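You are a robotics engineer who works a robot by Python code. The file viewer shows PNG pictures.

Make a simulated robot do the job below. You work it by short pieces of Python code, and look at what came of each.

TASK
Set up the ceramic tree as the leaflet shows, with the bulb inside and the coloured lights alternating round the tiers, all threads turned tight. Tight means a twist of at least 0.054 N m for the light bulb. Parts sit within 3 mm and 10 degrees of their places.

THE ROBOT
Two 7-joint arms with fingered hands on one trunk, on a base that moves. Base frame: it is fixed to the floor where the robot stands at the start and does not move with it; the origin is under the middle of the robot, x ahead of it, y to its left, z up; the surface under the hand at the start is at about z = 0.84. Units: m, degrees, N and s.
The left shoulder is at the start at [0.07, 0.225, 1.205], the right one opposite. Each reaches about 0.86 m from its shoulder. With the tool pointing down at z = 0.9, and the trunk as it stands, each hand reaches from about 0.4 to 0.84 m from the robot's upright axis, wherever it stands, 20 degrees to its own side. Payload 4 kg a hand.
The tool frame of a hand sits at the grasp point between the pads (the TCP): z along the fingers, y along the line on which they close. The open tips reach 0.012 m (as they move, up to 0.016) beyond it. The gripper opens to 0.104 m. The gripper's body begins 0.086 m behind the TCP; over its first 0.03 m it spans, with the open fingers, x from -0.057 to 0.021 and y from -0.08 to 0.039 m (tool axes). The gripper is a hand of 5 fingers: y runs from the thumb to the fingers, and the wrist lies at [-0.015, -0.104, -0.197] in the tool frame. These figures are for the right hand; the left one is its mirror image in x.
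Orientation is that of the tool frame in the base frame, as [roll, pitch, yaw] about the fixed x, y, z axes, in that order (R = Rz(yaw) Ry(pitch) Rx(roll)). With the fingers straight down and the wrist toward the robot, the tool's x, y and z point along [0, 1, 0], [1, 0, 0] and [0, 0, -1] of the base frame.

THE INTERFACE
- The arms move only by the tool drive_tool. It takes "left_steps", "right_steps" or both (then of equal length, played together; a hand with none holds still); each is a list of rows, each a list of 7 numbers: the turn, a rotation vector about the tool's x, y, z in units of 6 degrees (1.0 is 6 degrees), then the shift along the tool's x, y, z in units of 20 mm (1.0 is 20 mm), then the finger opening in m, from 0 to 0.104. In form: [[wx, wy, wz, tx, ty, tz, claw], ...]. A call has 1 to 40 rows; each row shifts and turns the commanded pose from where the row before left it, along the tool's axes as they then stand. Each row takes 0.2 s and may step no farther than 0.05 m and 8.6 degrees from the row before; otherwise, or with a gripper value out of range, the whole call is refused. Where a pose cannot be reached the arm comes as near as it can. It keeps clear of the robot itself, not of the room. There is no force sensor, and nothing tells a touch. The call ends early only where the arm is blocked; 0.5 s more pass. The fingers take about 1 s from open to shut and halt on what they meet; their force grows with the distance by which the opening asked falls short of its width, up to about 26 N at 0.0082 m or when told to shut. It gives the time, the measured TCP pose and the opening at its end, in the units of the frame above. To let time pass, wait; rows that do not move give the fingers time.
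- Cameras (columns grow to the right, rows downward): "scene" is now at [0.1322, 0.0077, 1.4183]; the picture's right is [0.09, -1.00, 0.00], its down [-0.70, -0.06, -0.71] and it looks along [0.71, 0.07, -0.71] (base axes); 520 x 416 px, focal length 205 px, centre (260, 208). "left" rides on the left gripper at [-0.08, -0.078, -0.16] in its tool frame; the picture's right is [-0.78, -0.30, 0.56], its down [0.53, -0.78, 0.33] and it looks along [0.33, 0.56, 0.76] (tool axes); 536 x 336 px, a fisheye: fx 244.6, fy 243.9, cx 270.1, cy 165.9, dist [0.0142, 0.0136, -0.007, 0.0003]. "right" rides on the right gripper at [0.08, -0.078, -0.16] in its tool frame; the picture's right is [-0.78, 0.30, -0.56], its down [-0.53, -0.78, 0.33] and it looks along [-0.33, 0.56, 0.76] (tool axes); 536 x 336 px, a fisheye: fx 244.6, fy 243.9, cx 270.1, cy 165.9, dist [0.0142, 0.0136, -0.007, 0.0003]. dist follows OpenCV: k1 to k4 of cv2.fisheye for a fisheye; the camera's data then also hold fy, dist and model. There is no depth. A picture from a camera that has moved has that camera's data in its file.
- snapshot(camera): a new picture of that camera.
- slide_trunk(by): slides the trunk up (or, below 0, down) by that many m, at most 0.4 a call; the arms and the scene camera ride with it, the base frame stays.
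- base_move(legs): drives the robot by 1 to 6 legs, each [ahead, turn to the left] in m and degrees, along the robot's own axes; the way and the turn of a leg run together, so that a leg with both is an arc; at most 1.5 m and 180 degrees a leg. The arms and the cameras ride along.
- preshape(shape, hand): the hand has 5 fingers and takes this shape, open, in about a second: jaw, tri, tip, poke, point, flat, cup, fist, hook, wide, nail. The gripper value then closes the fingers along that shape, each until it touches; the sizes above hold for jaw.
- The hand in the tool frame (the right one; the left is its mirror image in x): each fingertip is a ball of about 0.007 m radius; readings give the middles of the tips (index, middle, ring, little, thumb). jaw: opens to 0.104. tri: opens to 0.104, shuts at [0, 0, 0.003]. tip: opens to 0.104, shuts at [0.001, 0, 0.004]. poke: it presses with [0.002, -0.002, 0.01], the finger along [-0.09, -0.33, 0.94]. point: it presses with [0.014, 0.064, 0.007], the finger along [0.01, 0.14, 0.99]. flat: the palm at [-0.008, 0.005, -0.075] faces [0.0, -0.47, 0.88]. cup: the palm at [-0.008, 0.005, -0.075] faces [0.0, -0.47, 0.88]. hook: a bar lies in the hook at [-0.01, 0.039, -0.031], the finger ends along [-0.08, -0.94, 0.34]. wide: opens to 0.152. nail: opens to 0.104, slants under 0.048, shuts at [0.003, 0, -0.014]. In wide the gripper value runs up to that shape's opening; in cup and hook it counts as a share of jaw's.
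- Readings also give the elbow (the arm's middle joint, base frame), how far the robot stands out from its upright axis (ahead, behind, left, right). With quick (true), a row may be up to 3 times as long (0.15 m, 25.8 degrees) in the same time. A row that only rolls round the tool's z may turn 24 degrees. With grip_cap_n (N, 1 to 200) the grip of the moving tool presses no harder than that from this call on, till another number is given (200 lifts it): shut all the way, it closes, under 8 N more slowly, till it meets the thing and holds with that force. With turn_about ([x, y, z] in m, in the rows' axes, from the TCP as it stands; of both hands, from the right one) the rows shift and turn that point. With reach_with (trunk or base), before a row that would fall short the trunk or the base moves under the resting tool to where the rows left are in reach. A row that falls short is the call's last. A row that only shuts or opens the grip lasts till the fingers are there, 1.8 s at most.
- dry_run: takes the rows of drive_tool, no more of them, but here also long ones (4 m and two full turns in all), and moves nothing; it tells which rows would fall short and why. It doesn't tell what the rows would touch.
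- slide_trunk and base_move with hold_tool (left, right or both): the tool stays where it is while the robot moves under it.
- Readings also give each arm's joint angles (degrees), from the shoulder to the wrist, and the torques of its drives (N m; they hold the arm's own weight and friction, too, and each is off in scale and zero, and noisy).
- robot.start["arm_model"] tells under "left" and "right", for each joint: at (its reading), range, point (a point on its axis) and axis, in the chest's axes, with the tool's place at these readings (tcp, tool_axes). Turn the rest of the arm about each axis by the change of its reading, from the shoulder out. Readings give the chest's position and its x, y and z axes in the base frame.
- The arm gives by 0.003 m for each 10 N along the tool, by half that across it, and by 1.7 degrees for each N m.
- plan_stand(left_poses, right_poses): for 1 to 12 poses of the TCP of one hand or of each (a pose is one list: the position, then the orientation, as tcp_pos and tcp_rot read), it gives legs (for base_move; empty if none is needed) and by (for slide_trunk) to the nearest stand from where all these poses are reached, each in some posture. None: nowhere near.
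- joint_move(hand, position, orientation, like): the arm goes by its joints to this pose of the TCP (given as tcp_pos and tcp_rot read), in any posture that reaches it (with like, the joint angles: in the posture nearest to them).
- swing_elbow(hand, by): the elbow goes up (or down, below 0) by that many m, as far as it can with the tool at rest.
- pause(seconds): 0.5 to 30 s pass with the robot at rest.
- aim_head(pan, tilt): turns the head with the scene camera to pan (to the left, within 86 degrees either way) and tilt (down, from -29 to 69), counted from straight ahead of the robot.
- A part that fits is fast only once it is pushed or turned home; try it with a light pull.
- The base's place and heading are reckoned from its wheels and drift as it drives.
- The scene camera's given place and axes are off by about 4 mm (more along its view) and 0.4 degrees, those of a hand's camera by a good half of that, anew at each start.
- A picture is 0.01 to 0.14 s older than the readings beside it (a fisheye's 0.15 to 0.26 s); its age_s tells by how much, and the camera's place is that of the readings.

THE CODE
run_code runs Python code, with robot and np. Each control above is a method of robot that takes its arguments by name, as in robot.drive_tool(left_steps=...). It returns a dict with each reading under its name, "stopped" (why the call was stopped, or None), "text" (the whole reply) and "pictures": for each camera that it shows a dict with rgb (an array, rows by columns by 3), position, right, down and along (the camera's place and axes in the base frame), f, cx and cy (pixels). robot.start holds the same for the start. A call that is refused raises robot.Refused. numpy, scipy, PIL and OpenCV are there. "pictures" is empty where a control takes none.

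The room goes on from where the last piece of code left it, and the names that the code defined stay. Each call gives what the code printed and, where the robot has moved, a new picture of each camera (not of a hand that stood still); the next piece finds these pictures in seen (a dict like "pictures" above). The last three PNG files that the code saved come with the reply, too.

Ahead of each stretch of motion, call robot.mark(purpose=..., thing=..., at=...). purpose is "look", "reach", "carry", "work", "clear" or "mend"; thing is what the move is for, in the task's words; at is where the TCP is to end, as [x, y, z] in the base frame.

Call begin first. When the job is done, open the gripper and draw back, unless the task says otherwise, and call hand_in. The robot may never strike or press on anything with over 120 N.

Request:
begin()

```text
The code runs in /workdir/runs/start0.
time: 0.0
left_tcp_pos: [0.4672, 0.3096, 1.1419]
left_tcp_rot: [-180.0, -0.1, 90.0]
left_opening: 0.1037
left_shape: jaw
left_fingertips: [[-0.006, 0.0577, 0.0025], [0.011, 0.0592, 0.0043], [0.0278, 0.0595, -0.0002], [0.0432, 0.0569, -0.0193], [0.0, -0.0601, 0.002]]
left_joint angles: [57.3, 59.6, -20.1, 124.0, 67.4, -107.8, 41.1]
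left_joint torques: [10.48, 4.5, 6.09, -0.54, -0.5, 0.65, -0.01]
left_elbow: [0.2253, 0.5069, 1.131]
right_tcp_pos: [0.4819, -0.1661, 1.1253]
right_tcp_rot: [-180.0, 0.0, 90.0]
right_opening: 0.1038
right_shape: jaw
right_fingertips: [[0.0051, 0.0576, 0.003], [-0.0107, 0.0587, 0.0034], [-0.0275, 0.0594, 0.0004], [-0.0431, 0.0571, -0.0192], [0.0002, -0.0589, 0.0022]]
right_joint angles: [80.0, 44.7, -53.5, 124.9, -116.8, 107.0, -114.4]
right_joint torques: [13.6, -0.06, 4.85, -0.86, -0.71, -0.31, 0.04]
right_elbow: [0.3164, -0.4484, 1.1734]
trunk travel left (down, up): [-0.7, 0.24]
robot x, y, heading: [-0.0053, 0.0029, 0.1]
stands out: [0.557, 0.27, 0.587, 0.522]
chest position: [0.0004, -0.0002, 1.2051]
chest axes: [[1.0, 0.0, -0.0002], [0.0, 1.0, -0.0001], [0.0002, 0.0001, 1.0]]
head pan, tilt: [5.3, 44.9]
at 0 s; pictures: scene, right, left
```

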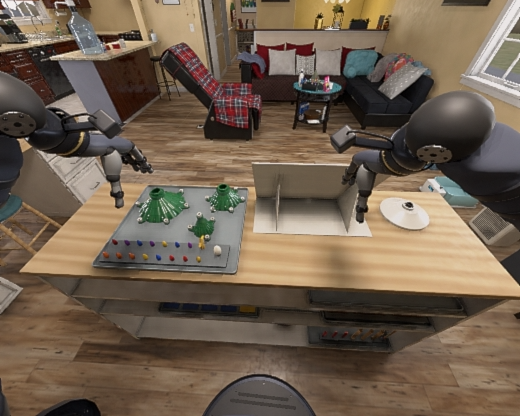

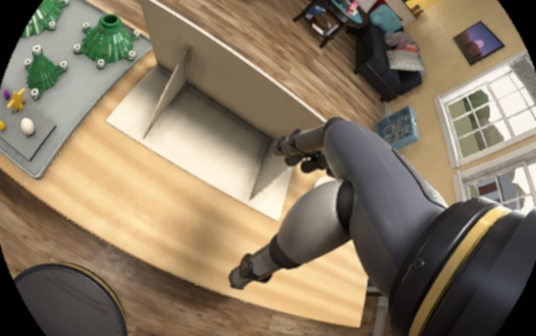

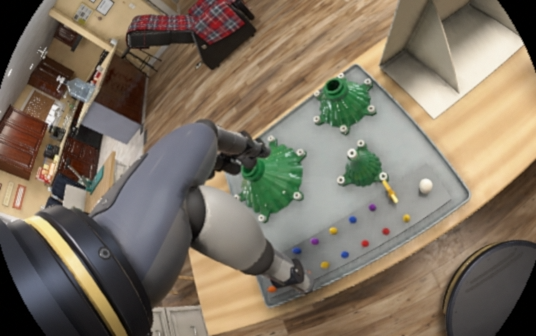

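```python
import numpy as np, cv2
from PIL import Image
print(robot.start.keys())
P=robot.start['pictures']
for k,v in P.items():
    print(k,{a:(b if a!='rgb' else b.shape) for a,b in v.items()})
def crop(img,box,s,name):
    x0,y0,x1,y1=box
    im=Image.fromarray(img[y0:y1,x0:x1]).resize(((x1-x0)*s,(y1-y0)*s),Image.BICUBIC)
    im.save(name)
crop(P['scene']['rgb'],(80,150,260,290),6,'a.png')
crop(P['scene']['rgb'],(240,140,460,260),5,'b.png')
crop(P['left']['rgb'],(220,50,480,320),4,'c.png')
print(robot.start['arm_model'])
print(robot.start['text'])
```

```text
dict_keys(['stopped', 'text', 'time', 'left_tcp_pos', 'left_tcp_rot', 'left_opening', 'left_shape', 'left_fingertips', 'left_joint angles', 'left_joint torques', 'left_elbow', 'right_tcp_pos', 'right_tcp_rot', 'right_opening', 'right_shape', 'right_fingertips', 'right_joint angles', 'right_joint torques', 'right_elbow', 'trunk travel left (down, up)', 'robot x, y, heading', 'stands out', 'chest position', 'chest axes', 'head pan, tilt', 'pictures', 'arm_model'])
scene {'position': array([0.1322, 0.0077, 1.4183]), 'right': array([ 0.0919, -0.9958,  0.    ]), 'down': array([-0.7027, -0.0649, -0.7085]), 'along': array([ 0.7055,  0.0651, -0.7057]), 'f': 205.1, 'cx': 260.0, 'cy': 208.0, 'age_s': 0.079, 'rgb': (416, 520, 3)}
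right {'position': array([ 0.4036, -0.0843,  1.2862]), 'right': array([ 0.2961, -0.776 ,  0.5569]), 'down': array([-0.7768, -0.5349, -0.3323]), 'along': array([ 0.5558, -0.3342, -0.7612]), 'f': 244.6, 'cx': 270.1, 'cy': 165.9, 'fy': 243.9, 'dist': array([ 0.0142,  0.0136, -0.007 ,  0.0003]), 'model': 'fisheye', 'age_s': 0.188, 'rgb': (336, 536, 3)}
left {'position': array([0.3881, 0.2281, 1.302 ]), 'right': array([-0.2955, -0.7766, -0.5564]), 'down': array([-0.7774,  0.5341, -0.3326]), 'along': array([ 0.5554,  0.3342, -0.7615]), 'f': 244.6, 'cx': 270.1, 'cy': 165.9, 'fy': 243.9, 'dist': array([ 0.0142,  0.0136, -0.007 ,  0.0003]), 'model': 'fisheye', 'age_s': 0.192, 'rgb': (336, 536, 3)}
{'left': {'at': [57.33, 59.62, -20.11, 123.96, 67.38, -107.76, 41.12], 'range': [[-66.0, 170.0], [-23.0, 147.0], [-147.0, 147.0], [2.0, 144.0], [-164.0, 164.0], [-115.0, 115.0], [-172.0, 172.0]], 'point': [[0.0698, 0.1549, 0.0001], [0.0698, 0.2249, 0.0001], [0.1119, 0.3103, -0.0269], [0.2254, 0.5061, -0.0773], [0.2796, 0.4564, -0.0078], [0.3617, 0.3244, 0.1346], [0.3948, 0.3244, 0.0907]], 'axis': [[0.0, -1.0, -0.0001], [0.5396, 0.0, 0.8419], [-0.4258, -0.8627, 0.2728], [0.4966, -0.4748, -0.7266], [-0.3895, 0.6261, -0.6754], [-0.525, -0.7535, -0.3957], [-0.6019, -0.0001, 0.7986]], 'slides': [False, False, False, False, False, False, False], 'tcp': [0.4662, 0.3094, -0.0627], 'tool_axes': [[-0.0002, 1.0, -0.0001], [1.0, 0.0002, 0.0001], [0.0001, -0.0001, -1.0]]}, 'right': {'at': [79.97, 44.66, -53.48, 124.94, -116.79, 106.97, -114.39], 'range': [[-66.0, 170.0], [-23.0, 147.0], [-147.0, 147.0], [2.0, 144.0], [-164.0, 164.0], [-115.0, 115.0], [-172.0, 172.0]], 'point': [[0.0698, -0.1551, 0.0001], [0.0698, -0.2251, 0.0001], [0.1391, -0.2947, -0.0122], [0.3141, -0.4456, -0.031], [0.347, -0.3642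, 0.0192], [0.3765, -0.1805, 0.1184], [0.4096, -0.1805, 0.0745]], 'axis': [[0.0, -1.0, -0.0001], [-0.174, 0.0001, -0.9847], [0.7004, -0.7029, -0.1238], [-0.272, -0.4233, 0.8642], [0.1397, 0.8712, 0.4707], [-0.7273, 0.4129, -0.5483], [0.602, -0.0001, -0.7985]], 'slides': [False, False, False, False, False, False, False], 'tcp': [0.481, -0.1655, -0.0788], 'tool_axes': [[0.0, 1.0, -0.0001], [1.0, 0.0, 0.0002], [0.0002, -0.0001, -1.0]]}}
time: 0.0
left_tcp_pos: [0.4672, 0.3096, 1.1419]
left_tcp_rot: [-180.0, -0.1, 90.0]
left_opening: 0.1037
left_shape: jaw
left_fingertips: [[-0.006, 0.0577, 0.0025], [0.011, 0.0592, 0.0043], [0.0278, 0.0595, -0.0002], [0.0432, 0.0569, -0.0193], [0.0, -0.0601, 0.002]]
left_joint angles: [57.3, 59.6, -20.1, 124.0, 67.4, -107.8, 41.1]
left_joint torques: [10.48, 4.5, 6.09, -0.54, -0.5, 0.65, -0.01]
left_elbow: [0.2253, 0.5069, 1.131]
right_tcp_pos: [0.4819, -0.1661, 1.1253]
right_tcp_rot: [-180.0, 0.0, 90.0]
right_opening: 0.1038
right_shape: jaw
right_fingertips: [[0.0051, 0.0576, 0.003], [-0.0107, 0.0587, 0.0034], [-0.0275, 0.0594, 0.0004], [-0.0431, 0.0571, -0.0192], [0.0002, -0.0589, 0.0022]]
right_joint angles: [80.0, 44.7, -53.5, 124.9, -116.8, 107.0, -114.4]
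right_joint torques: [13.6, -0.06, 4.85, -0.86, -0.71, -0.31, 0.04]
right_elbow: [0.3164, -0.4484, 1.1734]
trunk travel left (down, up): [-0.7, 0.24]
robot x, y, heading: [-0.0053, 0.0029, 0.1]
stands out: [0.557, 0.27, 0.587, 0.522]
chest position: [0.0004, -0.0002, 1.2051]
chest axes: [[1.0, 0.0, -0.0002], [0.0, 1.0, -0.0001], [0.0002, 0.0001, 1.0]]
head pan, tilt: [5.3, 44.9]
at 0 s; pictures: a.png, b.png, c.png
```

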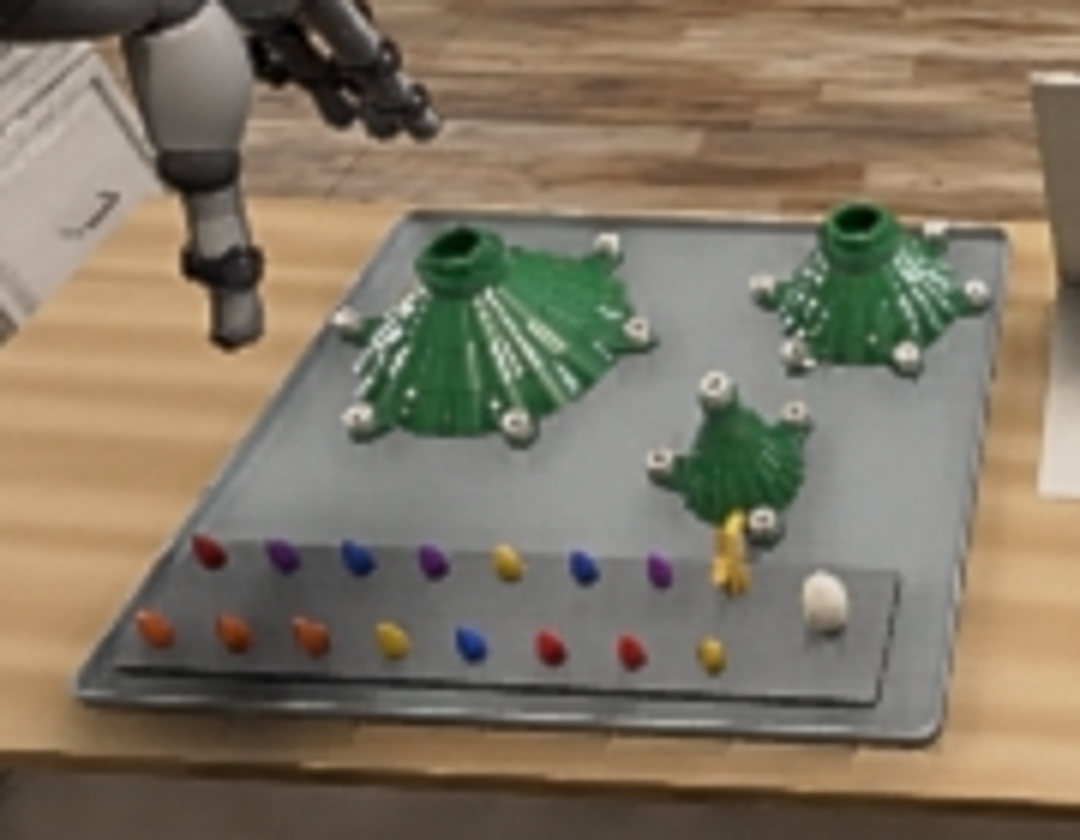

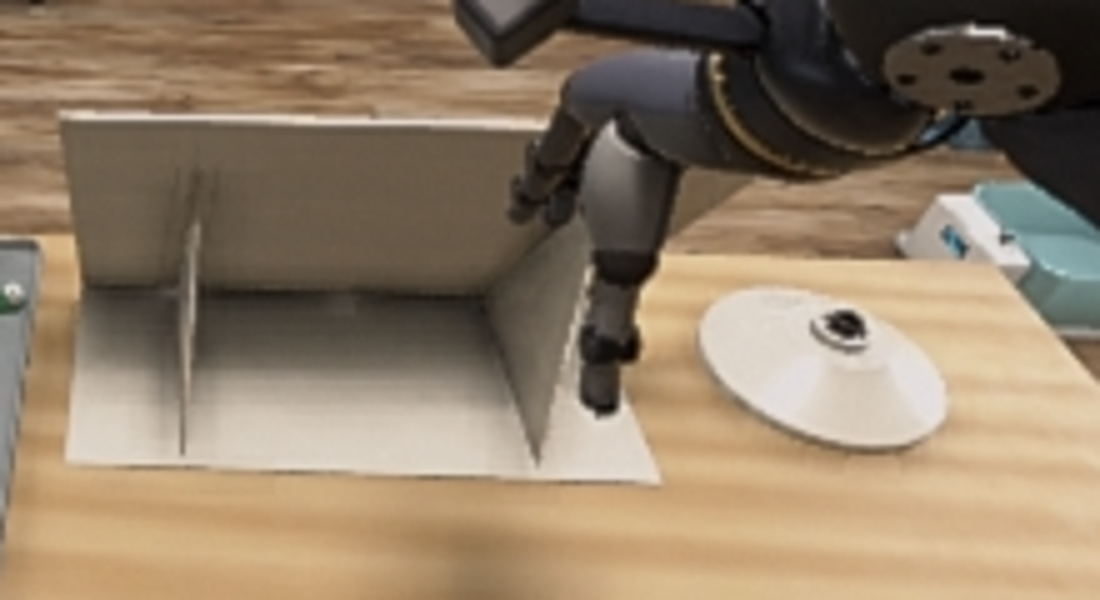

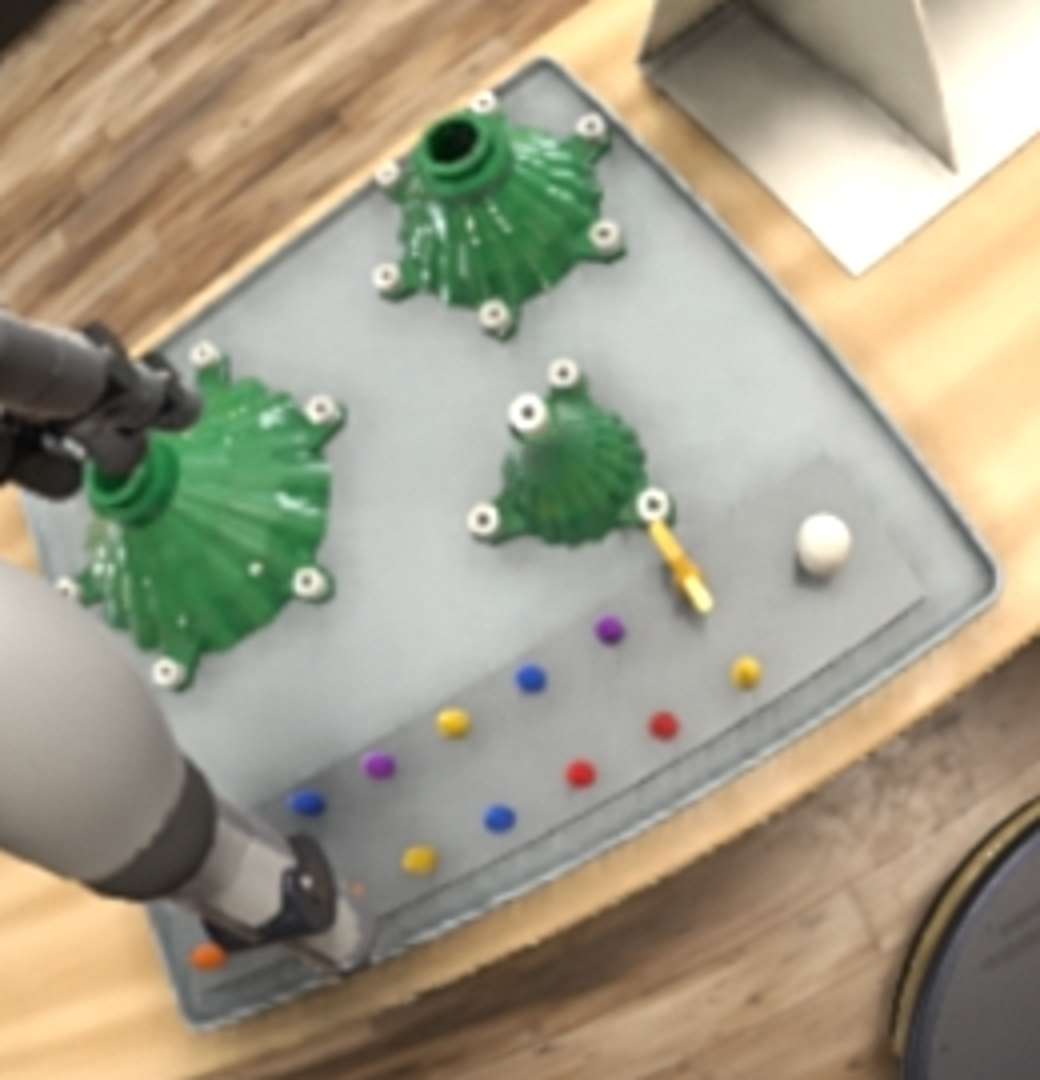

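```python
from scipy.spatial.transform import Rotation as Rot
np.set_printoptions(precision=4,suppress=True,linewidth=160)
def ray(c,u,v):
    if c.get('model')=='fisheye':
        x=(u-c['cx'])/c['f']; y=(v-c['cy'])/c['fy']
        td=np.hypot(x,y); t=td; k=c['dist']
        for _ in range(20):
            t=td/(1+k[0]*t**2+k[1]*t**4+k[2]*t**6+k[3]*t**8)
        s=np.sin(t)/td if td>1e-9 else 1
        d=np.array([x*s,y*s,np.cos(t)])
    else:
        d=np.array([(u-c['cx'])/c['f'],(v-c['cy'])/c['f'],1.]); d/=np.linalg.norm(d)
    return np.array(c['position']), d[0]*np.array(c['right'])+d[1]*np.array(c['down'])+d[2]*np.array(c['along'])
def proj(c,p):
    q=np.atleast_2d(p)-np.array(c['position'])
    x=q@np.array(c['right']);y=q@np.array(c['down']);z=q@np.array(c['along'])
    if c.get('model')=='fisheye':
        r=np.hypot(x,y); t=np.arctan2(r,z); k=c['dist']
        td=t*(1+k[0]*t**2+k[1]*t**4+k[2]*t**6+k[3]*t**8)
        r=np.maximum(r,1e-12)
        o=np.stack([c['cx']+c['f']*td*x/r,c['cy']+c['fy']*td*y/r],1)
    else:
        o=np.stack([c['cx']+c['f']*x/z,c['cy']+c['f']*y/z],1)
    return o[0] if np.ndim(p)==1 else o
def onz(c,u,v,z):
    o,d=ray(c,u,v); return o+d*(z-o[2])/d[2]
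def tri(*obs):
    A=np.zeros((3,3));b=np.zeros(3)
    rs=[ray(*o) for o in obs]
    for o,d in rs:
        M=np.eye(3)-np.outer(d,d);A+=M;b+=M@o
    p=np.linalg.solve(A,b)
    return p,[round(float(np.linalg.norm(np.cross(p-o,d))),4) for o,d in rs]
S0,L0,R0=P['scene'],P['left'],P['right']
A=lambda x,y:(S0,80+(x+.5)/6-.5,150+(y+.5)/6-.5)
B=lambda x,y:(S0,240+(x+.5)/5-.5,140+(y+.5)/5-.5)
C=lambda x,y:(L0,220+(x+.5)/4-.5,50+(y+.5)/4-.5)
print('table corners',[onz(S0,u,v,.84) for u,v in [(20,272),(520,296),(438,193),(103,183)]])
print('stand base',[onz(*B(x,y),.84) for x,y in [(67,462),(662,485),(80,288),(487,297)]])
print('stand corner tri',tri(B(67,462),C(856,274)),tri(B(80,288),C(642,68)))
print('base',[onz(*B(x,y),.845) for x,y in [(697,335),(945,405),(760,288),(880,450)]])
for n,a,c in [('bulb',(825,598),(823,542)),('top apex',(716,386),(527,411)),('top s1',(659,459),(483,519)),('top s2',(763,521),(652,503)),('top s3',(794,410),(563,371)),
 ('mid neck',(856,214),(452,141)),('mid s',(906,355),(604,233)),('mid s',(976,291),(590,124)),('mid s',(795,352),(493,314)),('mid s',(762,286),(386,277)),
 ('big s',(516,422),(308,581)),('big s',(637,327),(320,407)),('big s',(607,243),(204,353)),('big s',(358,417),(166,671)),
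 ('yel',(711,654),(745,672)),('red',(631,651),(664,725)),('red',(550,647),(580,774)),('blue',(471,644),(499,819)),('yel',(392,640),(420,860)),('or',(155,628),(207,957)),
 ('pur',(659,570),(609,630)),('blue',(583,567),(530,679)),('yel',(508,563),(453,722)),('pur',(433,561),(379,766)),('blue',(357,557),(307,803))]:
    print(n,tri(A(*a),C(*c)))
crop(R0['rgb'],(0,0,360,240),3,'c.png')
```

```text
table corners [array([0.3685, 0.7628, 0.84  ]), array([ 0.4303, -0.694 ,  0.84  ]), array([ 0.8721, -0.6949,  0.84  ]), array([0.8052, 0.7876, 0.84  ])]
stand base [array([0.587 , 0.0748, 0.84  ]), array([ 0.605 , -0.3429,  0.84  ]), array([0.7729, 0.0855, 0.84  ]), array([ 0.793 , -0.2545,  0.84  ])]
stand corner tri (array([0.5827, 0.0706, 0.8535]), [0.0058, 0.0058]) (array([0.7549, 0.0805, 0.8644]), [0.0064, 0.0064])
base [array([ 0.7568, -0.4113,  0.845 ]), array([ 0.6968, -0.5719,  0.845 ]), array([ 0.8196, -0.4816,  0.845 ]), array([ 0.6474, -0.5045,  0.845 ])]
bulb (array([0.4771, 0.1676, 0.8882]), [0.0049, 0.0049])
top apex (array([0.5795, 0.246 , 0.932 ]), [0.0065, 0.0065])
top s1 (array([0.5799, 0.2948, 0.8633]), [0.0062, 0.0062])
top s2 (array([0.5399, 0.2209, 0.8652]), [0.0062, 0.0062])
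top s3 (array([0.6181, 0.2226, 0.8733]), [0.0066, 0.0066])
mid neck (array([0.7211, 0.2012, 0.9421]), [0.0047, 0.0047])
mid s (array([0.6682, 0.1643, 0.8768]), [0.007, 0.007])
mid s (array([0.7311, 0.1304, 0.8774]), [0.007, 0.007])
mid s (array([0.6695, 0.236 , 0.871 ]), [0.007, 0.007])
mid s (array([0.7283, 0.2737, 0.8724]), [0.0075, 0.0075])
big s (array([0.6054, 0.3944, 0.8564]), [0.0065, 0.0065])
big s (array([0.6828, 0.3427, 0.8706]), [0.0074, 0.0074])
big s (array([0.7605, 0.3912, 0.8737]), [0.0079, 0.0079])
big s (array([0.6113, 0.5045, 0.8413]), [0.0065, 0.0065])
yel (array([0.4517, 0.2229, 0.8677]), [0.0052, 0.0052])
red (array([0.45  , 0.2645, 0.8663]), [0.0051, 0.0051])
red (array([0.4494, 0.3076, 0.864 ]), [0.0051, 0.0051])
blue (array([0.4488, 0.3508, 0.8606]), [0.0049, 0.0049])
yel (array([0.4483, 0.3946, 0.8577]), [0.0045, 0.0045])
or (array([0.4473, 0.5302, 0.8489]), [0.0038, 0.0038])
pur (array([0.4993, 0.2664, 0.8677]), [0.0053, 0.0053])
blue (array([0.499 , 0.3093, 0.8647]), [0.0053, 0.0053])
yel (array([0.4997, 0.3522, 0.8616]), [0.0056, 0.0056])
pur (array([0.499 , 0.3963, 0.8577]), [0.0051, 0.0051])
blue (array([0.4997, 0.4416, 0.854 ]), [0.0053, 0.0053])
at 0 s; pictures: c.png
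```

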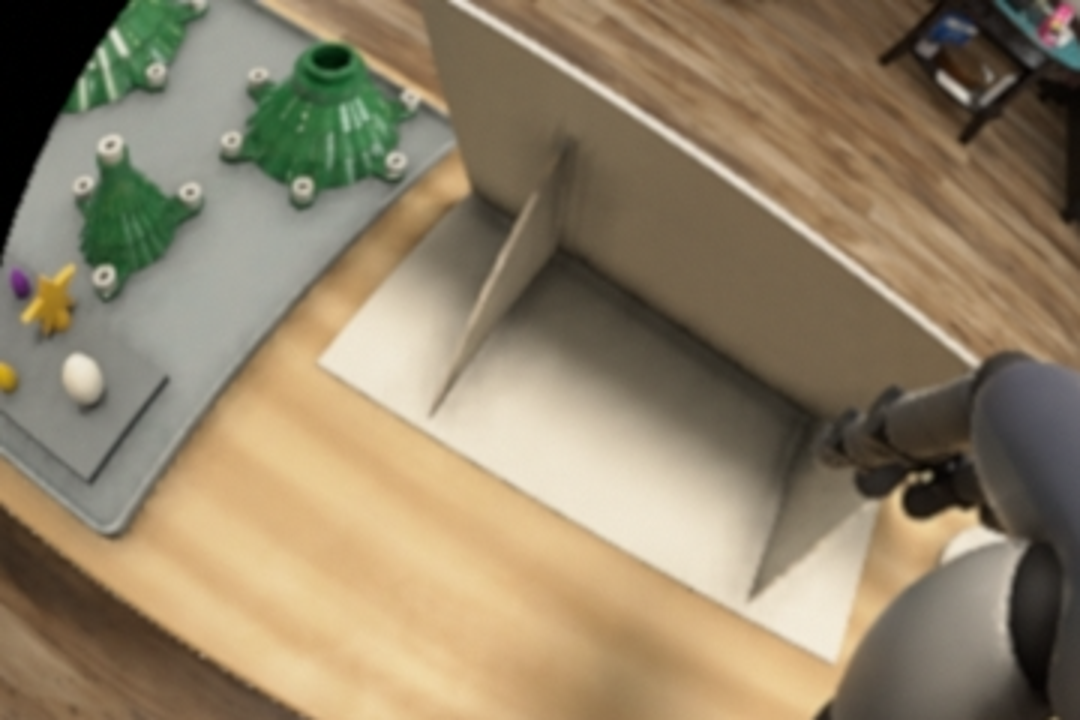

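```python
AM=robot.start['arm_model']
def fk(side,q):
    m=AM[side]; Rm=np.eye(3); t=np.zeros(3); pts=[]
    for i in range(7):
        a=np.array(m['axis'][i]);a=a/np.linalg.norm(a); p=np.array(m['point'][i])
        pts.append(Rm@p+t)
        Ri=Rot.from_rotvec(a*np.radians(q[i]-m['at'][i])).as_matrix()
        t=Rm@(p-Ri@p)+t; Rm=Rm@Ri
    return Rm@np.array(m['tcp'])+t, Rm@np.array(m['tool_axes']).T, pts
for s in ['left','right']:
    p,Rr,pts=fk(s,AM[s]['at']); print(p,Rr,np.array(pts), np.linalg.norm(pts[3]-pts[1]),np.linalg.norm(pts[5]-pts[3]), Rr.T@(pts[5]-p),Rr.T@(pts[6]-p))
D=lambda x,y:(R0,(x+.5)/3-.5,(y+.5)/3-.5)
print(tri(B(67,462),D(320,360)),tri(B(662,485),D(836,662)),tri(B(80,288),D(472,194)),tri(B(184,452),D(432,415)),tri(B(539,465),D(751,600)),tri(B(198,172),D(570,143)))
# top edge: planes
def plane(o1,o2):
    o,d1=ray(*o1);_,d2=ray(*o2);n=np.cross(d1,d2);return o,n/np.linalg.norm(n)
o,n=plane(D(455,0),D(975,365))
for px in [(60,115),(545,125)]:
    a,d=ray(*B(*px)); print(a+d*((o-a)@n)/(d@n))
print([onz(S0,260,375,z) for z in (0.2,0.3,0.4)])
```

```text
[ 0.4662  0.3094 -0.0627] [[-0.0002  1.      0.0001]
 [ 1.      0.0002 -0.0001]
 [-0.0001  0.0001 -1.    ]] [[ 0.0698  0.1549  0.0001]
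 [ 0.0698  0.2249  0.0001]
 [ 0.1119  0.3103 -0.0269]
 [ 0.2254  0.5061 -0.0773]
 [ 0.2796  0.4564 -0.0078]
 [ 0.3617  0.3244  0.1346]
 [ 0.3948  0.3244  0.0907]] 0.3305685405479475 0.31063513967354045 [ 0.015  -0.1045 -0.1973] [ 0.015  -0.0714 -0.1534]
[ 0.481  -0.1655 -0.0788] [[ 0.      1.      0.0002]
 [ 1.      0.     -0.0001]
 [-0.0001  0.0002 -1.    ]] [[ 0.0698 -0.1551  0.0001]
 [ 0.0698 -0.2251  0.0001]
 [ 0.1391 -0.2947 -0.0122]
 [ 0.3141 -0.4456 -0.031 ]
 [ 0.347  -0.3642  0.0192]
 [ 0.3765 -0.1805  0.1184]
 [ 0.4096 -0.1805  0.0745]] 0.3305600550580787 0.31063182386870797 [-0.015  -0.1045 -0.1972] [-0.015  -0.0714 -0.1533]
(array([0.6071, 0.0797, 0.8178]), [0.003, 0.003]) (array([ 0.6308, -0.3637,  0.809 ]), [0.0017, 0.0017]) (array([0.8144, 0.0914, 0.8045]), [0.0018, 0.0018]) (array([ 0.6209, -0.0075,  0.8205]), [0.0015, 0.0015]) (array([ 0.6385, -0.2747,  0.8121]), [0.0009, 0.0009]) (array([ 0.6937, -0.0032,  1.0225]), [0.0017, 0.0017])
[0.7143 0.0893 1.0456]
[ 0.7008 -0.2158  1.0648]
[array([0.2589, 0.0193, 0.2   ]), array([0.2485, 0.0184, 0.3   ]), array([0.2381, 0.0174, 0.4   ])]
at 0 s; pictures: none, as the robot has not moved
```

```python
from scipy.optimize import minimize, least_squares
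CAMT={'right':dict(p=np.array([0.08,-0.078,-0.16]),R=None),'left':dict(p=np.array([-0.08,-0.078,-0.16]),R=None)}
def Rof(rot): return Rot.from_euler('xyz',rot,degrees=True).as_matrix()
for s in ['left','right']:
    Rt=Rof(robot.start[s+'_tcp_rot']); c=P[s]
    CAMT[s]['R']=Rt.T@np.stack([c['right'],c['down'],c['along']],1)
    print(s,CAMT[s]['R'].T,Rt.T@(c['position']-np.array(robot.start[s+'_tcp_pos'])))
def camat(side,p,Rt):
    Rc=Rt@CAMT[side]['R']
    return dict(position=p+Rt@CAMT[side]['p'],right=Rc[:,0],down=Rc[:,1],along=Rc[:,2],f=244.6,fy=243.9,cx=270.1,cy=165.9,dist=P[side]['dist'],model='fisheye')
mask=np.zeros((336,536),np.uint8)
cv2.fillPoly(mask,[np.array([(268,140),(335,116),(400,140),(445,200),(536,195),(536,336),(385,336),(350,245),(280,275),(232,292),(228,272),(275,232),(310,185),(285,170)])],1)
yy,xx=np.mgrid[:336,:536]; mask[np.hypot(xx-268,yy-168)>268]=1; mask[:3]=1;mask[-3:]=1
from scipy.ndimage import distance_transform_edt as edt, map_coordinates
pad=400; mp=np.pad(mask,pad,constant_values=1); sdf=edt(mp==0)-edt(mp==1)
bf=np.array([0.782,-0.125,0.845]); bt=np.array([0.695,-0.129,1.07]); ey=np.array([-0.043,1,0]);ey/=np.linalg.norm(ey); eu=(bt-bf); Hb=np.linalg.norm(eu); eu/=Hb; bn=np.cross(ey,eu)
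G=np.array([bf+ey*a+eu*b for a in np.linspace(-.2,.2,5) for b in np.linspace(0.01,Hb-.01,3)])
def boarddist(p):
    q=p-bf; l=np.stack([np.abs(q@ey)-.215,np.abs(q@eu-Hb/2)-Hb/2,np.abs(q@bn)-.003],-1)
    return np.linalg.norm(np.maximum(l,0),axis=-1)+np.minimum(l.max(-1),0)
HB=np.array([[x,y,z] for x in(-.058,.024) for y in(-.07,0,.074) for z in(-.129,-.06,.011)])
def cost(x,dx,verb=False):
    p,Rt,pts=fk('right',x[:7]*50); off=np.array([dx,0,1.205+x[7]*.1]); p=p+off
    c=camat('right',p,Rt); uv=proj(c,G); J1=(proj(c,G+ey*.001)-uv); J2=(proj(c,G+eu*.001)-uv)
    sv=np.linalg.svd(np.stack([J1,J2],2),compute_uv=False)[:,1]*np.sign((c['position']-bf)@bn)
    sd=map_coordinates(sdf,[uv[:,1]+pad,uv[:,0]+pad],order=1,mode='nearest')
    hd=boarddist(HB@Rt.T+p).min(); fa=boarddist(np.linspace(pts[3],pts[5],8)+off).min()-.06; cd=boarddist(c['position'])-.04
    cl=min(hd,fa,cd)
    if verb: print('res',sv.min(),sv.mean(),'vis',sd.min(),'clear',hd,fa,cd,'q',x[:7]*50,'dz',x[7]*.1,'tcp',p,Rot.from_matrix(Rt).as_euler('xyz',degrees=True),'cam',c['position'])
    return -sv.min()-.5*sv.mean()+0.002*np.sum(np.maximum(5-sd,0))+20*max(0.045-cl,0)+0.01*np.sum((x[:7]-np.array(AM['right']['at'])/50)**2)+.01*x[7]**2
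rg=np.array(AM['right']['range'])+[6,-6]; rg[3,0]=18
bnds=[tuple(r/50) for r in rg]+[(-1,1.5)]
rng=np.random.default_rng(0); best={}
for dx in (0,0.08):
    res=[]
    for t in range(10):
        x0=np.r_[np.array([85,10,-50,25,0,0,0])/50,0]+np.r_[0,0,rng.normal(0,.5),0,rng.uniform(-3,3),rng.uniform(-2,2),rng.uniform(-3,3),0]
        r=minimize(cost,x0,args=(dx,),bounds=bnds,method='SLSQP',options=dict(maxiter=60)); res.append((r.fun,r.x))
    res.sort(key=lambda a:a[0]); best[dx]=res
    for f,x in res[:3]: print(dx,round(f,3),end=' '); cost(x,dx,True)
```

```text
left [[-0.7776 -0.2955  0.555 ]
 [ 0.5335 -0.7774  0.3335]
 [ 0.3329  0.5554  0.7621]] [-0.0812 -0.0791 -0.1602]
right [[-0.776   0.2961 -0.5569]
 [-0.5349 -0.7768  0.3323]
 [-0.3342  0.5558  0.7612]] [ 0.0818 -0.0783 -0.1609]
0 -0.291 res 0.2818443152554204 0.3776630839839565 vis 4.831482924829533 clear 0.5283517872079813 0.3964255029873647 0.43432752179222184 q [104.1599   1.2195 -13.8906  22.9626 -38.0327  10.0993  -4.4017] dz 0.10628570133461433 tcp [ 0.8284 -0.1825  1.7052] [61.6374 42.8984 50.2742] cam [ 0.7232 -0.1469  1.5448]
0 -0.158 res 0.2286577956076907 0.3051281027578679 vis -17.66289250360491 clear 0.41447236164458734 0.303823529541626 0.327409286059229 q [ 84.0667  15.0989   0.9437  40.3071 -19.2069   7.1575 -28.566 ] dz 0.11073177052728106 tcp [ 0.8272 -0.4339  1.5822] [72.9284 35.4512 39.8724] cam [ 0.7397 -0.3375  1.4368]
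0 -0.128 res 0.11480920241523236 0.21565945489004762 vis 0.046031345402297974 clear 0.04500163734566029 0.23566617631940617 0.23733176667926706 q [ 111.0558   18.1144 -123.8596   51.6878  -37.5388   73.0217 -111.1014] dz 0.08199459337348783 tcp [ 0.6493 -0.0788  1.1722] [-127.3011  -15.4293   40.1895] cam [ 0.7276 -0.1174  1.3468]
0.08 -0.128 res 0.12438339038669842 0.20891593050305865 vis 4.186571464977419 clear 0.2994407410607911 0.35260702610179895 0.4513582378712219 q [  99.1755    9.7326  -46.4362   23.407  -116.2936   66.7467  -39.8243] dz 0.15000000000000002 tcp [ 0.9327 -0.1609  1.4279] [-95.5494 -18.0215 -49.7714] cam [ 0.8474 -0.295   1.5412]
0.08 0.008 res 0.1453236287081142 0.25967884284935666 vis 3.3362675993415025 clear 0.10253352823095824 0.20171228312064127 0.263114316848038 q [  82.4709  -10.4438  -26.9935   24.9194  -11.9441  -92.2615 -163.8329] dz 0.10896273673129411 tcp [ 0.8727 -0.1767  1.2051] [-116.199   -30.7262  -98.2772] cam [ 0.7652 -0.1579  1.3669]
0.08 0.071 res 0.13581124671776668 0.26661940654088523 vis 4.9857942061896665 clear 0.1090972856364049 0.2188852468738487 0.25890267505942127 q [100.1714 -17.      99.5268  18.2917  57.258   75.1941   3.3678] dz 0.06170626968797928 tcp [ 0.8837 -0.2328  1.1945] [-119.0473  -21.9765  -97.5495] cam [ 0.78   -0.2388  1.3597]
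at 0 s; pictures: none, as the robot has not moved
```

```python
def proj(c,p):
    q=np.atleast_2d(p)-np.array(c['position'])
    x=q@np.array(c['right']);y=q@np.array(c['down']);z=q@np.array(c['along'])
    if c.get('model')=='fisheye':
        r=np.hypot(x,y); t=np.arctan2(r,z); k=c['dist']; tc=np.minimum(t,1.5)
        td=t*(1+k[0]*tc**2+k[1]*tc**4+k[2]*tc**6+k[3]*tc**8)
        r=np.maximum(r,1e-12)
        o=np.stack([c['cx']+c['f']*td*x/r,c['cy']+c['fy']*td*y/r],1)
    else:
        o=np.stack([c['cx']+c['f']*x/z,c['cy']+c['f']*y/z],1)
    return o[0] if np.ndim(p)==1 else o
import time
G=np.array([bf+ey*a+eu*b for a in np.linspace(-.17,.17,5) for b in np.linspace(0.02,Hb-.02,3)])
W=np.array([-.015,-.1045,-.1972])
# search over tool orientation and wrist position (wrist within 0.63 of the shoulder)
def ev(Rt,w,dx,dz,verb=False):
    p=w-Rt@W; c=camat('right',p,Rt); uv=proj(c,G)
    sd=map_coordinates(sdf,[uv[:,1]+pad,uv[:,0]+pad],order=1,mode='nearest')
    J1=(proj(c,G+ey*.001)-uv); J2=(proj(c,G+eu*.001)-uv)
    sv=np.linalg.svd(np.stack([J1,J2],2),compute_uv=False)[:,1]*np.sign((c['position']-bf)@bn)
    sh=np.array([.07+dx,-.225,1.205+dz]); f=(w-sh)/np.linalg.norm(w-sh)
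    a7=Rt@np.array([0,.602,.7985]); bend=np.degrees(np.arccos(f@a7))
    hd=boarddist(HB@Rt.T+p).min(); fa=boarddist(np.linspace(sh,w,12)).min()-.06; cd=boarddist(c['position'])-.04
    if verb: print('res',sv.min().round(2),sv.mean().round(2),'vis',sd.min().round(),(sd>0).mean().round(2),'clear',np.round([hd,fa,cd],3),'bend',bend.round(),'tcp',p,Rot.from_matrix(Rt).as_euler('xyz',degrees=True).round(),'cam',c['position'],'w',w)
    return -sv.min()-.5*sv.mean()+0.0015*np.sum(np.maximum(3-sd,0))+20*max(0.045-min(hd,fa,cd),0)+.02*max(bend-108,0)
def unpack(x,dx):
    el,az=x[3],x[4]; dz=np.clip(x[5],-.1,.2)
    w=np.array([.07+dx,-.225,1.205+dz])+.63*np.array([np.cos(el)*np.cos(az),np.cos(el)*np.sin(az),np.sin(el)])
    return Rot.from_rotvec(x[:3]).as_matrix(),w,dx,dz
for dx in (0,0.09):
    xs=[np.r_[Rot.random(random_state=i).as_rotvec(),rng.normal(0,.1),rng.normal(.1,.2),rng.uniform(0,.1)] for i in range(2500)]
    fs=[ev(*unpack(x,dx)) for x in xs]; out=[]
    for i in np.argsort(fs)[:6]:
        r=minimize(lambda x:ev(*unpack(x,dx)),xs[i],method='Nelder-Mead',options=dict(maxfev=700)); out.append((r.fun,r.x))
    out.sort(key=lambda a:a[0]); best[dx]=out
    for f,x in out[:4]: print(dx,round(f,3),round(x[5],3),end=' '); ev(*unpack(x,dx),True)
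```

```text
0 -0.39 0.129 res 0.19 0.39 vis 12.0 1.0 clear [0.045 0.19  0.149] bend 108.0 tcp [ 0.6339 -0.1458  1.1055] [-149.   19.   11.] cam [ 0.7689 -0.1373  1.2461] w [ 0.6951 -0.1477  1.3206]
0 -0.344 0.159 res 0.18 0.33 vis 3.0 1.0 clear [0.045 0.235 0.226] bend 88.0 tcp [ 0.7165 -0.0656  1.1575] [-131.    0.   -6.] cam [ 0.79   -0.1434  1.3207] w [ 0.6948 -0.1441  1.3659]
0 -0.315 0.11 res 0.16 0.33 vis -1.0 0.93 clear [0.045 0.176 0.212] bend 95.0 tcp [ 0.6836 -0.0655  1.1948] [-96. -20.  22.] cam [ 0.7792 -0.19    1.3109] w [ 0.6991 -0.2584  1.3071]
0 -0.311 0.065 res 0.17 0.29 vis 3.0 1.0 clear [0.045 0.252 0.252] bend 91.0 tcp [ 0.7304 -0.0465  1.1801] [-131.   -6.   -9.] cam [ 0.7803 -0.1266  1.351 ] w [ 0.6807 -0.1214  1.3849]
0.09 -0.493 0.151 res 0.27 0.44 vis 13.0 1.0 clear [0.045 0.227 0.229] bend 107.0 tcp [ 0.7255 -0.1064  1.1455] [-138.   17.   13.] cam [ 0.8596 -0.1249  1.286 ] w [ 0.7852 -0.1474  1.3571]
0.09 -0.404 0.112 res 0.22 0.43 vis -19.0 0.93 clear [0.045 0.178 0.224] bend 75.0 tcp [ 0.8238 -0.2612  1.0946] [-150.  -14.   47.] cam [ 0.8562 -0.2455  1.2864] w [ 0.783  -0.3185  1.307 ]
0.09 -0.381 0.011 res 0.24 0.47 vis -22.0 0.73 clear [0.045 0.159 0.23 ] bend 99.0 tcp [ 0.7882 -0.077   1.1719] [-98.  -3.   5.] cam [ 0.8761 -0.2161  1.2768] w [ 0.7831 -0.2579  1.3033]
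0.09 -0.335 0.005 res 0.27 0.48 vis -48.0 0.67 clear [0.045 0.156 0.222] bend 87.0 tcp [0.7988 0.0342 1.1036] [-126.   -9.    7.] cam [ 0.8618 -0.041   1.2723] w [ 0.7635 -0.0677  1.2995]
at 0 s; pictures: none, as the robot has not moved
```

```python
SH=np.array([0.303,-0.066,1.305])
def ev2(Rt,w,verb=False):
    p=w-Rt@W; c=camat('right',p,Rt); uv=proj(c,G)
    sd=map_coordinates(sdf,[uv[:,1]+pad,uv[:,0]+pad],order=1,mode='nearest')
    J1=(proj(c,G+ey*.001)-uv); J2=(proj(c,G+eu*.001)-uv)
    sv=np.linalg.svd(np.stack([J1,J2],2),compute_uv=False)[:,1]*np.sign((c['position']-bf)@bn)
    f=(w-SH)/np.linalg.norm(w-SH)
    a7=Rt@np.array([0,.602,.7985]); bend=np.degrees(np.arccos(f@a7))
    hp=HB@Rt.T+p
    hd=min(boarddist(hp).min(),hp[:,2].min()-.86); fa=boarddist(np.linspace(SH,w,12)).min()-.09; cd=boarddist(c['position'])-.04
    if verb: print('res',sv.min().round(2),sv.mean().round(2),'vis',sd.min().round(),(sd>0).mean().round(2),'clear',np.round([hd,fa,cd],3),'bend',bend.round(),'tcp',p,Rot.from_matrix(Rt).as_euler('xyz',degrees=True).round(),'cam',c['position'],'w',w)
    return -sv.min()-.5*sv.mean()+0.002*np.sum(np.maximum(3-sd,0))+20*max(0.05-min(hd,fa,cd),0)+.02*max(bend-105,0)
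def unpack2(x):
    el,az=x[3],x[4]
    return Rot.from_rotvec(x[:3]).as_matrix(),SH+.625*np.array([np.cos(el)*np.cos(az),np.cos(el)*np.sin(az),np.sin(el)])
xs=[np.r_[Rot.random(random_state=i).as_rotvec(),rng.normal(-.1,.1),rng.normal(-.1,.2)] for i in range(3000)]
fs=[ev2(*unpack2(x)) for x in xs]; out=[]
for i in np.argsort(fs)[:8]:
    r=minimize(lambda x:ev2(*unpack2(x)),xs[i],method='Nelder-Mead',options=dict(maxfev=700)); out.append((r.fun,r.x))
out.sort(key=lambda a:a[0])
for f,x in out: print(round(f,3),end=' '); ev2(*unpack2(x),True)
```

```text
-0.752 res 0.44 0.63 vis 2.0 1.0 clear [0.067 0.116 0.238] bend 102.0 tcp [ 0.8232 -0.2074  1.0548] [-134.   18.   52.] cam [ 0.9505 -0.1436  1.1882] w [ 0.91   -0.2082  1.2609]
-0.68 res 0.39 0.58 vis 4.0 1.0 clear [0.087 0.136 0.255] bend 98.0 tcp [ 0.844  -0.2163  1.0781] [-137.   11.   57.] cam [ 0.9484 -0.1503  1.2291] w [ 0.9076 -0.224   1.2924]
-0.66 res 0.38 0.55 vis 3.0 1.0 clear [0.101 0.147 0.271] bend 98.0 tcp [ 0.852  -0.2187  1.0934] [-141.   14.   51.] cam [ 0.9585 -0.1527  1.2429] w [ 0.9093 -0.2178  1.3096]
-0.657 res 0.38 0.56 vis 3.0 1.0 clear [0.105 0.146 0.27 ] bend 98.0 tcp [ 0.8547 -0.2057  1.0931] [-141.   16.   54.] cam [ 0.9593 -0.127   1.2379] w [ 0.9151 -0.1921  1.3081]
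-0.647 res 0.39 0.7 vis -44.0 0.93 clear [0.05  0.09  0.176] bend 99.0 tcp [ 0.8015 -0.2207  1.0263] [-124.    6.   90.] cam [ 0.8887 -0.1232  1.1712] w [ 0.9052 -0.2126  1.2244]
-0.644 res 0.46 0.64 vis -33.0 0.8 clear [0.05  0.09  0.265] bend 105.0 tcp [0.8541 0.0015 1.0285] [-125.   21.    6.] cam [ 0.993  -0.0692  1.1461] w [ 0.9217 -0.0919  1.2203]
-0.598 res 0.43 0.63 vis -33.0 0.8 clear [0.05  0.089 0.265] bend 105.0 tcp [0.8487 0.0189 1.0311] [-122.   19.   13.] cam [ 0.9918 -0.0447  1.1475] w [ 0.9218 -0.0794  1.2182]
-0.5 res 0.28 0.59 vis -32.0 0.93 clear [0.05  0.079 0.146] bend 105.0 tcp [ 0.7963 -0.1367  1.0161] [-134.  -23.  140.] cam [ 0.8292 -0.0832  1.2008] w [ 0.9151 -0.1441  1.2055]
at 0 s; pictures: none, as the robot has not moved
```

```python
LOG=[]   # every picture with the readings beside it
def keep(r,tag=''):
    global last
    last=r
    for k,c in r.get('pictures',{}).items():
        LOG.append(dict(tag=tag,cam=k,c=c,r={a:b for a,b in r.items() if a!='pictures'}))
    return r
keep(robot.start,'start')
robot.mark(purpose='look',thing='leaflet',at=[0.823,-0.207,1.055])
r=robot.slide_trunk(by=0.10)
r=robot.base_move(legs=[[0.105,45]])
keep(r,'stand')
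print(r['text'])
```

```text
time: 4.7
left_tcp_pos: [0.2141, 0.5862, 1.2411]
left_tcp_rot: [-180.0, 0.0, 134.2]
left_opening: 0.1037
left_shape: jaw
left_fingertips: [[-0.006, 0.0577, 0.0025], [0.011, 0.0592, 0.0043], [0.0278, 0.0595, -0.0002], [0.0432, 0.0569, -0.0193], [0.0, -0.0601, 0.002]]
left_joint angles: [57.7, 59.7, -20.4, 123.9, 67.5, -107.8, 41.2]
left_joint torques: [10.47, 4.17, 5.88, -0.44, -0.44, 0.62, 0.05]
left_elbow: [-0.0952, 0.5594, 1.2289]
right_tcp_pos: [0.5558, 0.2569, 1.226]
right_tcp_rot: [-179.9, 0.0, 134.0]
right_opening: 0.1038
right_shape: jaw
right_fingertips: [[0.0051, 0.0576, 0.003], [-0.0107, 0.0587, 0.0034], [-0.0275, 0.0594, 0.0004], [-0.0431, 0.0571, -0.0192], [0.0002, -0.0589, 0.0022]]
right_joint angles: [80.2, 44.6, -53.6, 124.8, -116.6, 107.0, -114.4]
right_joint torques: [13.5, -0.04, 4.81, -1.02, -0.65, -0.25, 0.01]
right_elbow: [0.6309, -0.0601, 1.2726]
trunk travel left (down, up): [-0.799, 0.141]
robot x, y, heading: [0.0959, 0.0418, 44.4]
stands out: [0.558, 0.27, 0.588, 0.521]
chest position: [0.0941, 0.0402, 1.303]
chest axes: [[0.7178, 0.6962, -0.0004], [-0.6962, 0.7178, -0.0005], [-0.0001, 0.0006, 1.0]]
head pan, tilt: [5.3, 44.9]
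at 5 s; pictures: scene, right, left
```

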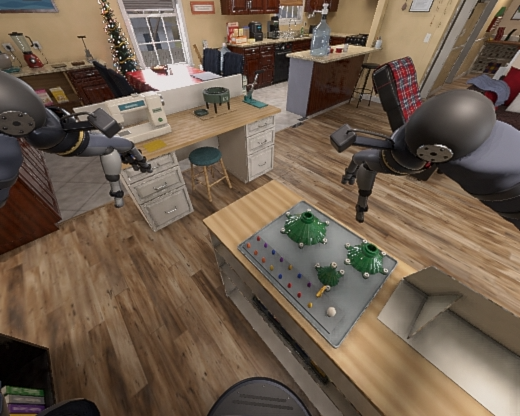

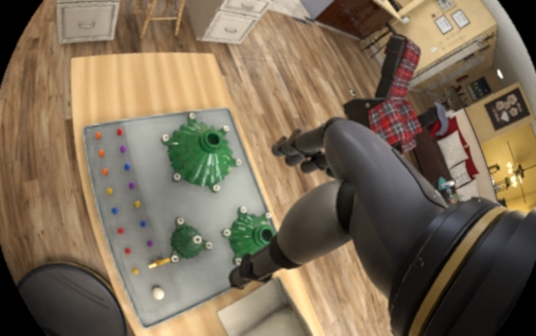

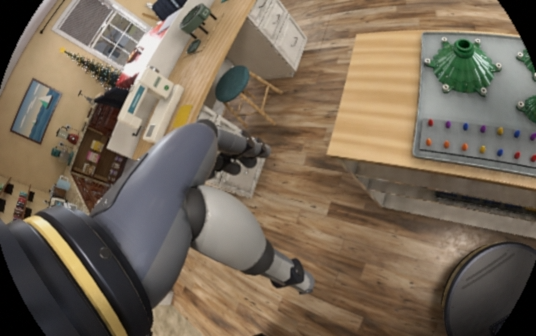

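```python
from scipy.interpolate import CubicSpline, PchipInterpolator
from scipy.spatial.transform import RotationSpline, Slerp
def pose(side,r=None):
    r=r or last
    return np.array(r[side+'_tcp_pos']),Rof(r[side+'_tcp_rot'])
def eul(Rm): return Rot.from_matrix(Rm).as_euler('xyz',degrees=True)
def mkpath(p0,R0_,o0,wps,v=0.035,w=6.5,ease=2,nmin=1):
    """wps: list of (pos,R,opening); returns poses, one per row"""
    ps=[p0]+[np.array(a[0],float) for a in wps]; Rs=[R0_]+[a[1] for a in wps]; os_=[o0]+[a[2] for a in wps]
    d=[max(np.linalg.norm(ps[i+1]-ps[i])/v,np.degrees(Rot.from_matrix(Rs[i].T@Rs[i+1]).magnitude())/w,1e-3) for i in range(len(wps))]
    s=np.r_[0,np.cumsum(d)]
    fp=PchipInterpolator(s,np.array(ps)) if len(wps)>1 else (lambda t:ps[0]+np.outer(t/s[-1],ps[1]-ps[0]))
    rv=[np.zeros(3)]
    RR=Rot.from_matrix(Rs)
    fr=Slerp(s,RR)
    ss=np.linspace(0,s[-1],600); pp=fp(ss); rr=fr(np.clip(ss,0,s[-1]))
    dd=np.maximum(np.linalg.norm(np.diff(pp,axis=0),axis=1)/v,np.degrees((rr[:-1].inv()*rr[1:]).magnitude())/w)+1e-9
    L=np.r_[0,np.cumsum(dd)]
    n=max(nmin,int(np.ceil(L[-1]+ (ease if L[-1]>1.5 else 0))))
    k=np.arange(n)+.5; wt=np.minimum(1,np.minimum(k,n-k)/max(ease,1e-6)) if n>2 else np.ones(n)
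    u=np.interp(np.cumsum(wt)/wt.sum()*L[-1],L,ss); u=np.clip(u,0,s[-1])
    return [(a,b,float(c)) for a,b,c in zip(fp(u),fr(u).as_matrix(),np.interp(u,s,os_))]
def torows(p0,R0_,poses):
    rows=[];p,Rm=p0,R0_
    for a,b,o in poses:
        rows.append(list(np.degrees(Rot.from_matrix(Rm.T@b).as_rotvec())/6)+list(Rm.T@(a-p)/.02)+[float(np.clip(o,0,.104))]); p,Rm=a,b
    return [[float(x) for x in r_] for r_ in rows]
p0,Rr=pose('right')
RL=Rof([-134,18,52]); pL=np.array([.828,-.207,1.058])
Rmid=Slerp([0,1],Rot.from_matrix([Rr,RL]))([.62,.9]).as_matrix()
poses=mkpath(p0,Rr,.104,[([.78,-.06,1.21],Rmid[0],.104),([.835,-.18,1.13],Rmid[1],.104),(pL,RL,.104)])
print(len(poses),[round(boarddist(HB@b.T+a).min(),3) for a,b,o in poses])
rows=torows(p0,Rr,poses)
d=robot.dry_run(right_steps=rows); print(d)
```

```text
20 [np.float64(0.207), np.float64(0.188), np.float64(0.167), np.float64(0.151), np.float64(0.14), np.float64(0.136), np.float64(0.138), np.float64(0.138), np.float64(0.14), np.float64(0.143), np.float64(0.146), np.float64(0.149), np.float64(0.149), np.float64(0.145), np.float64(0.138), np.float64(0.127), np.float64(0.112), np.float64(0.095), np.float64(0.079), np.float64(0.073)]
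{'stopped': None, 'text': 'every row is in reach\nright fingertips at the last pose, as now bent (base frame): [[0.854, -0.237, 1.015], [0.844, -0.25, 1.018], [0.837, -0.264, 1.026], [0.84, -0.279, 1.045], [0.803, -0.172, 1.097]]', 'every row is in reach': '', 'right fingertips at the last pose, as now bent (base frame)': [[0.854, -0.237, 1.015], [0.844, -0.25, 1.018], [0.837, -0.264, 1.026], [0.84, -0.279, 1.045], [0.803, -0.172, 1.097]], 'pictures': {}}
at 5 s; pictures: scene
```

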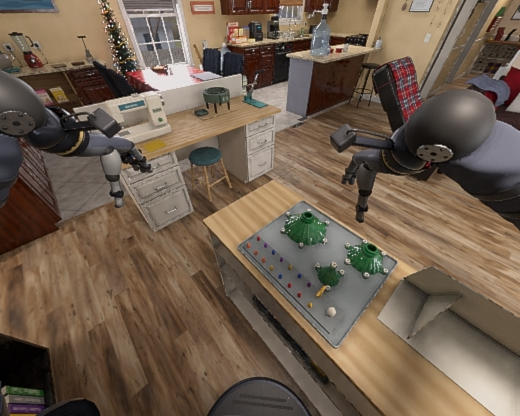

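```python
S1=[e for e in LOG if e['tag']=='stand' and e['cam']=='scene'][0]['c']
t_=tri(B(60,115),(S1,434,267)); print(t_, tri(B(67,462),(S1,377,319)))
if np.linalg.norm(t_[0]-[.695,.085,1.07])<.035:
    keep(robot.aim_head(pan=-48,tilt=50),'head')
    r=keep(robot.drive_tool(right_steps=rows),'leaflet'); print(r['text'])
    r=keep(robot.snapshot(camera='right'),'leaflet2')
    crop(r['pictures']['right']['rgb'],(0,0,360,336),3,'a.png')
```

```text
Traceback (most recent call last):
  File "code9", line 2, in <module>
    S1=[e for e in LOG if e['tag']=='stand' and e['cam']=='scene'][0]['c']
       ~~~~~~~~~~~~~~~~~~~~~~~~~~~~~~~~~~~~~~~~~~~~~~~~~~~~~~~~~~~^^^
IndexError: list index out of range
at 5 s; pictures: none, as the robot has not moved
```

```python
print(seen.keys(), [ (e['tag'],e['cam']) for e in LOG])
def snap(cam,tag=''):
    r=robot.snapshot(camera=cam); c=r['pictures'][cam]
    rd={a:b for a,b in r.items() if a!='pictures'}
    if 'right_tcp_pos' not in rd: rd={a:b for a,b in last.items() if a!='pictures'}
    LOG.append(dict(tag=tag,cam=cam,c=c,r=rd)); return c
S1=snap('scene','stand'); R1=snap('right','stand'); L1=snap('left','stand')
print(LOG[-1]['r'].keys(), R1['position'],R1['age_s'])
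t_=tri(B(60,115),(S1,434,267)); print(t_, tri(B(67,462),(S1,377,319)))
crop(S1['rgb'],(220,180,520,416),3,'a.png')
```

```text
dict_keys(['scene', 'right', 'left']) [('start', 'scene'), ('start', 'right'), ('start', 'left')]
dict_keys(['stopped', 'text', 'time', 'left_tcp_pos', 'left_tcp_rot', 'left_opening', 'left_shape', 'left_fingertips', 'left_joint angles', 'left_joint torques', 'left_elbow', 'right_tcp_pos', 'right_tcp_rot', 'right_opening', 'right_shape', 'right_fingertips', 'right_joint angles', 'right_joint torques', 'right_elbow', 'trunk travel left (down, up)', 'robot x, y, heading', 'stands out', 'chest position', 'chest axes', 'head pan, tilt']) [0.4427 0.26   1.3854] 0.175
(array([0.5946, 0.0689, 1.1276]), [0.0056, 0.0056]) (array([0.5555, 0.0677, 0.8852]), [0.0038, 0.0038])
at 5 s; pictures: a.png
```

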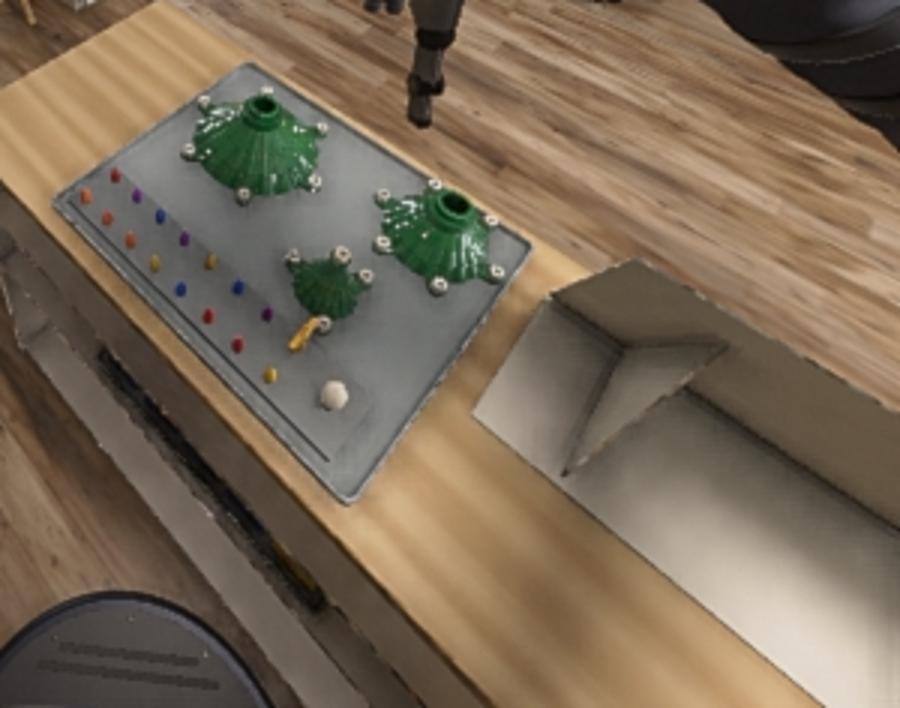

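```python
crop(R1['rgb'],(70,90,320,336),4,'a.png')
crop(L1['rgb'],(396,20,536,180),6,'b.png')
crop(S1['rgb'],(230,190,470,360),5,'c.png')
```

```text
at 5 s; pictures: a.png, b.png, c.png
```

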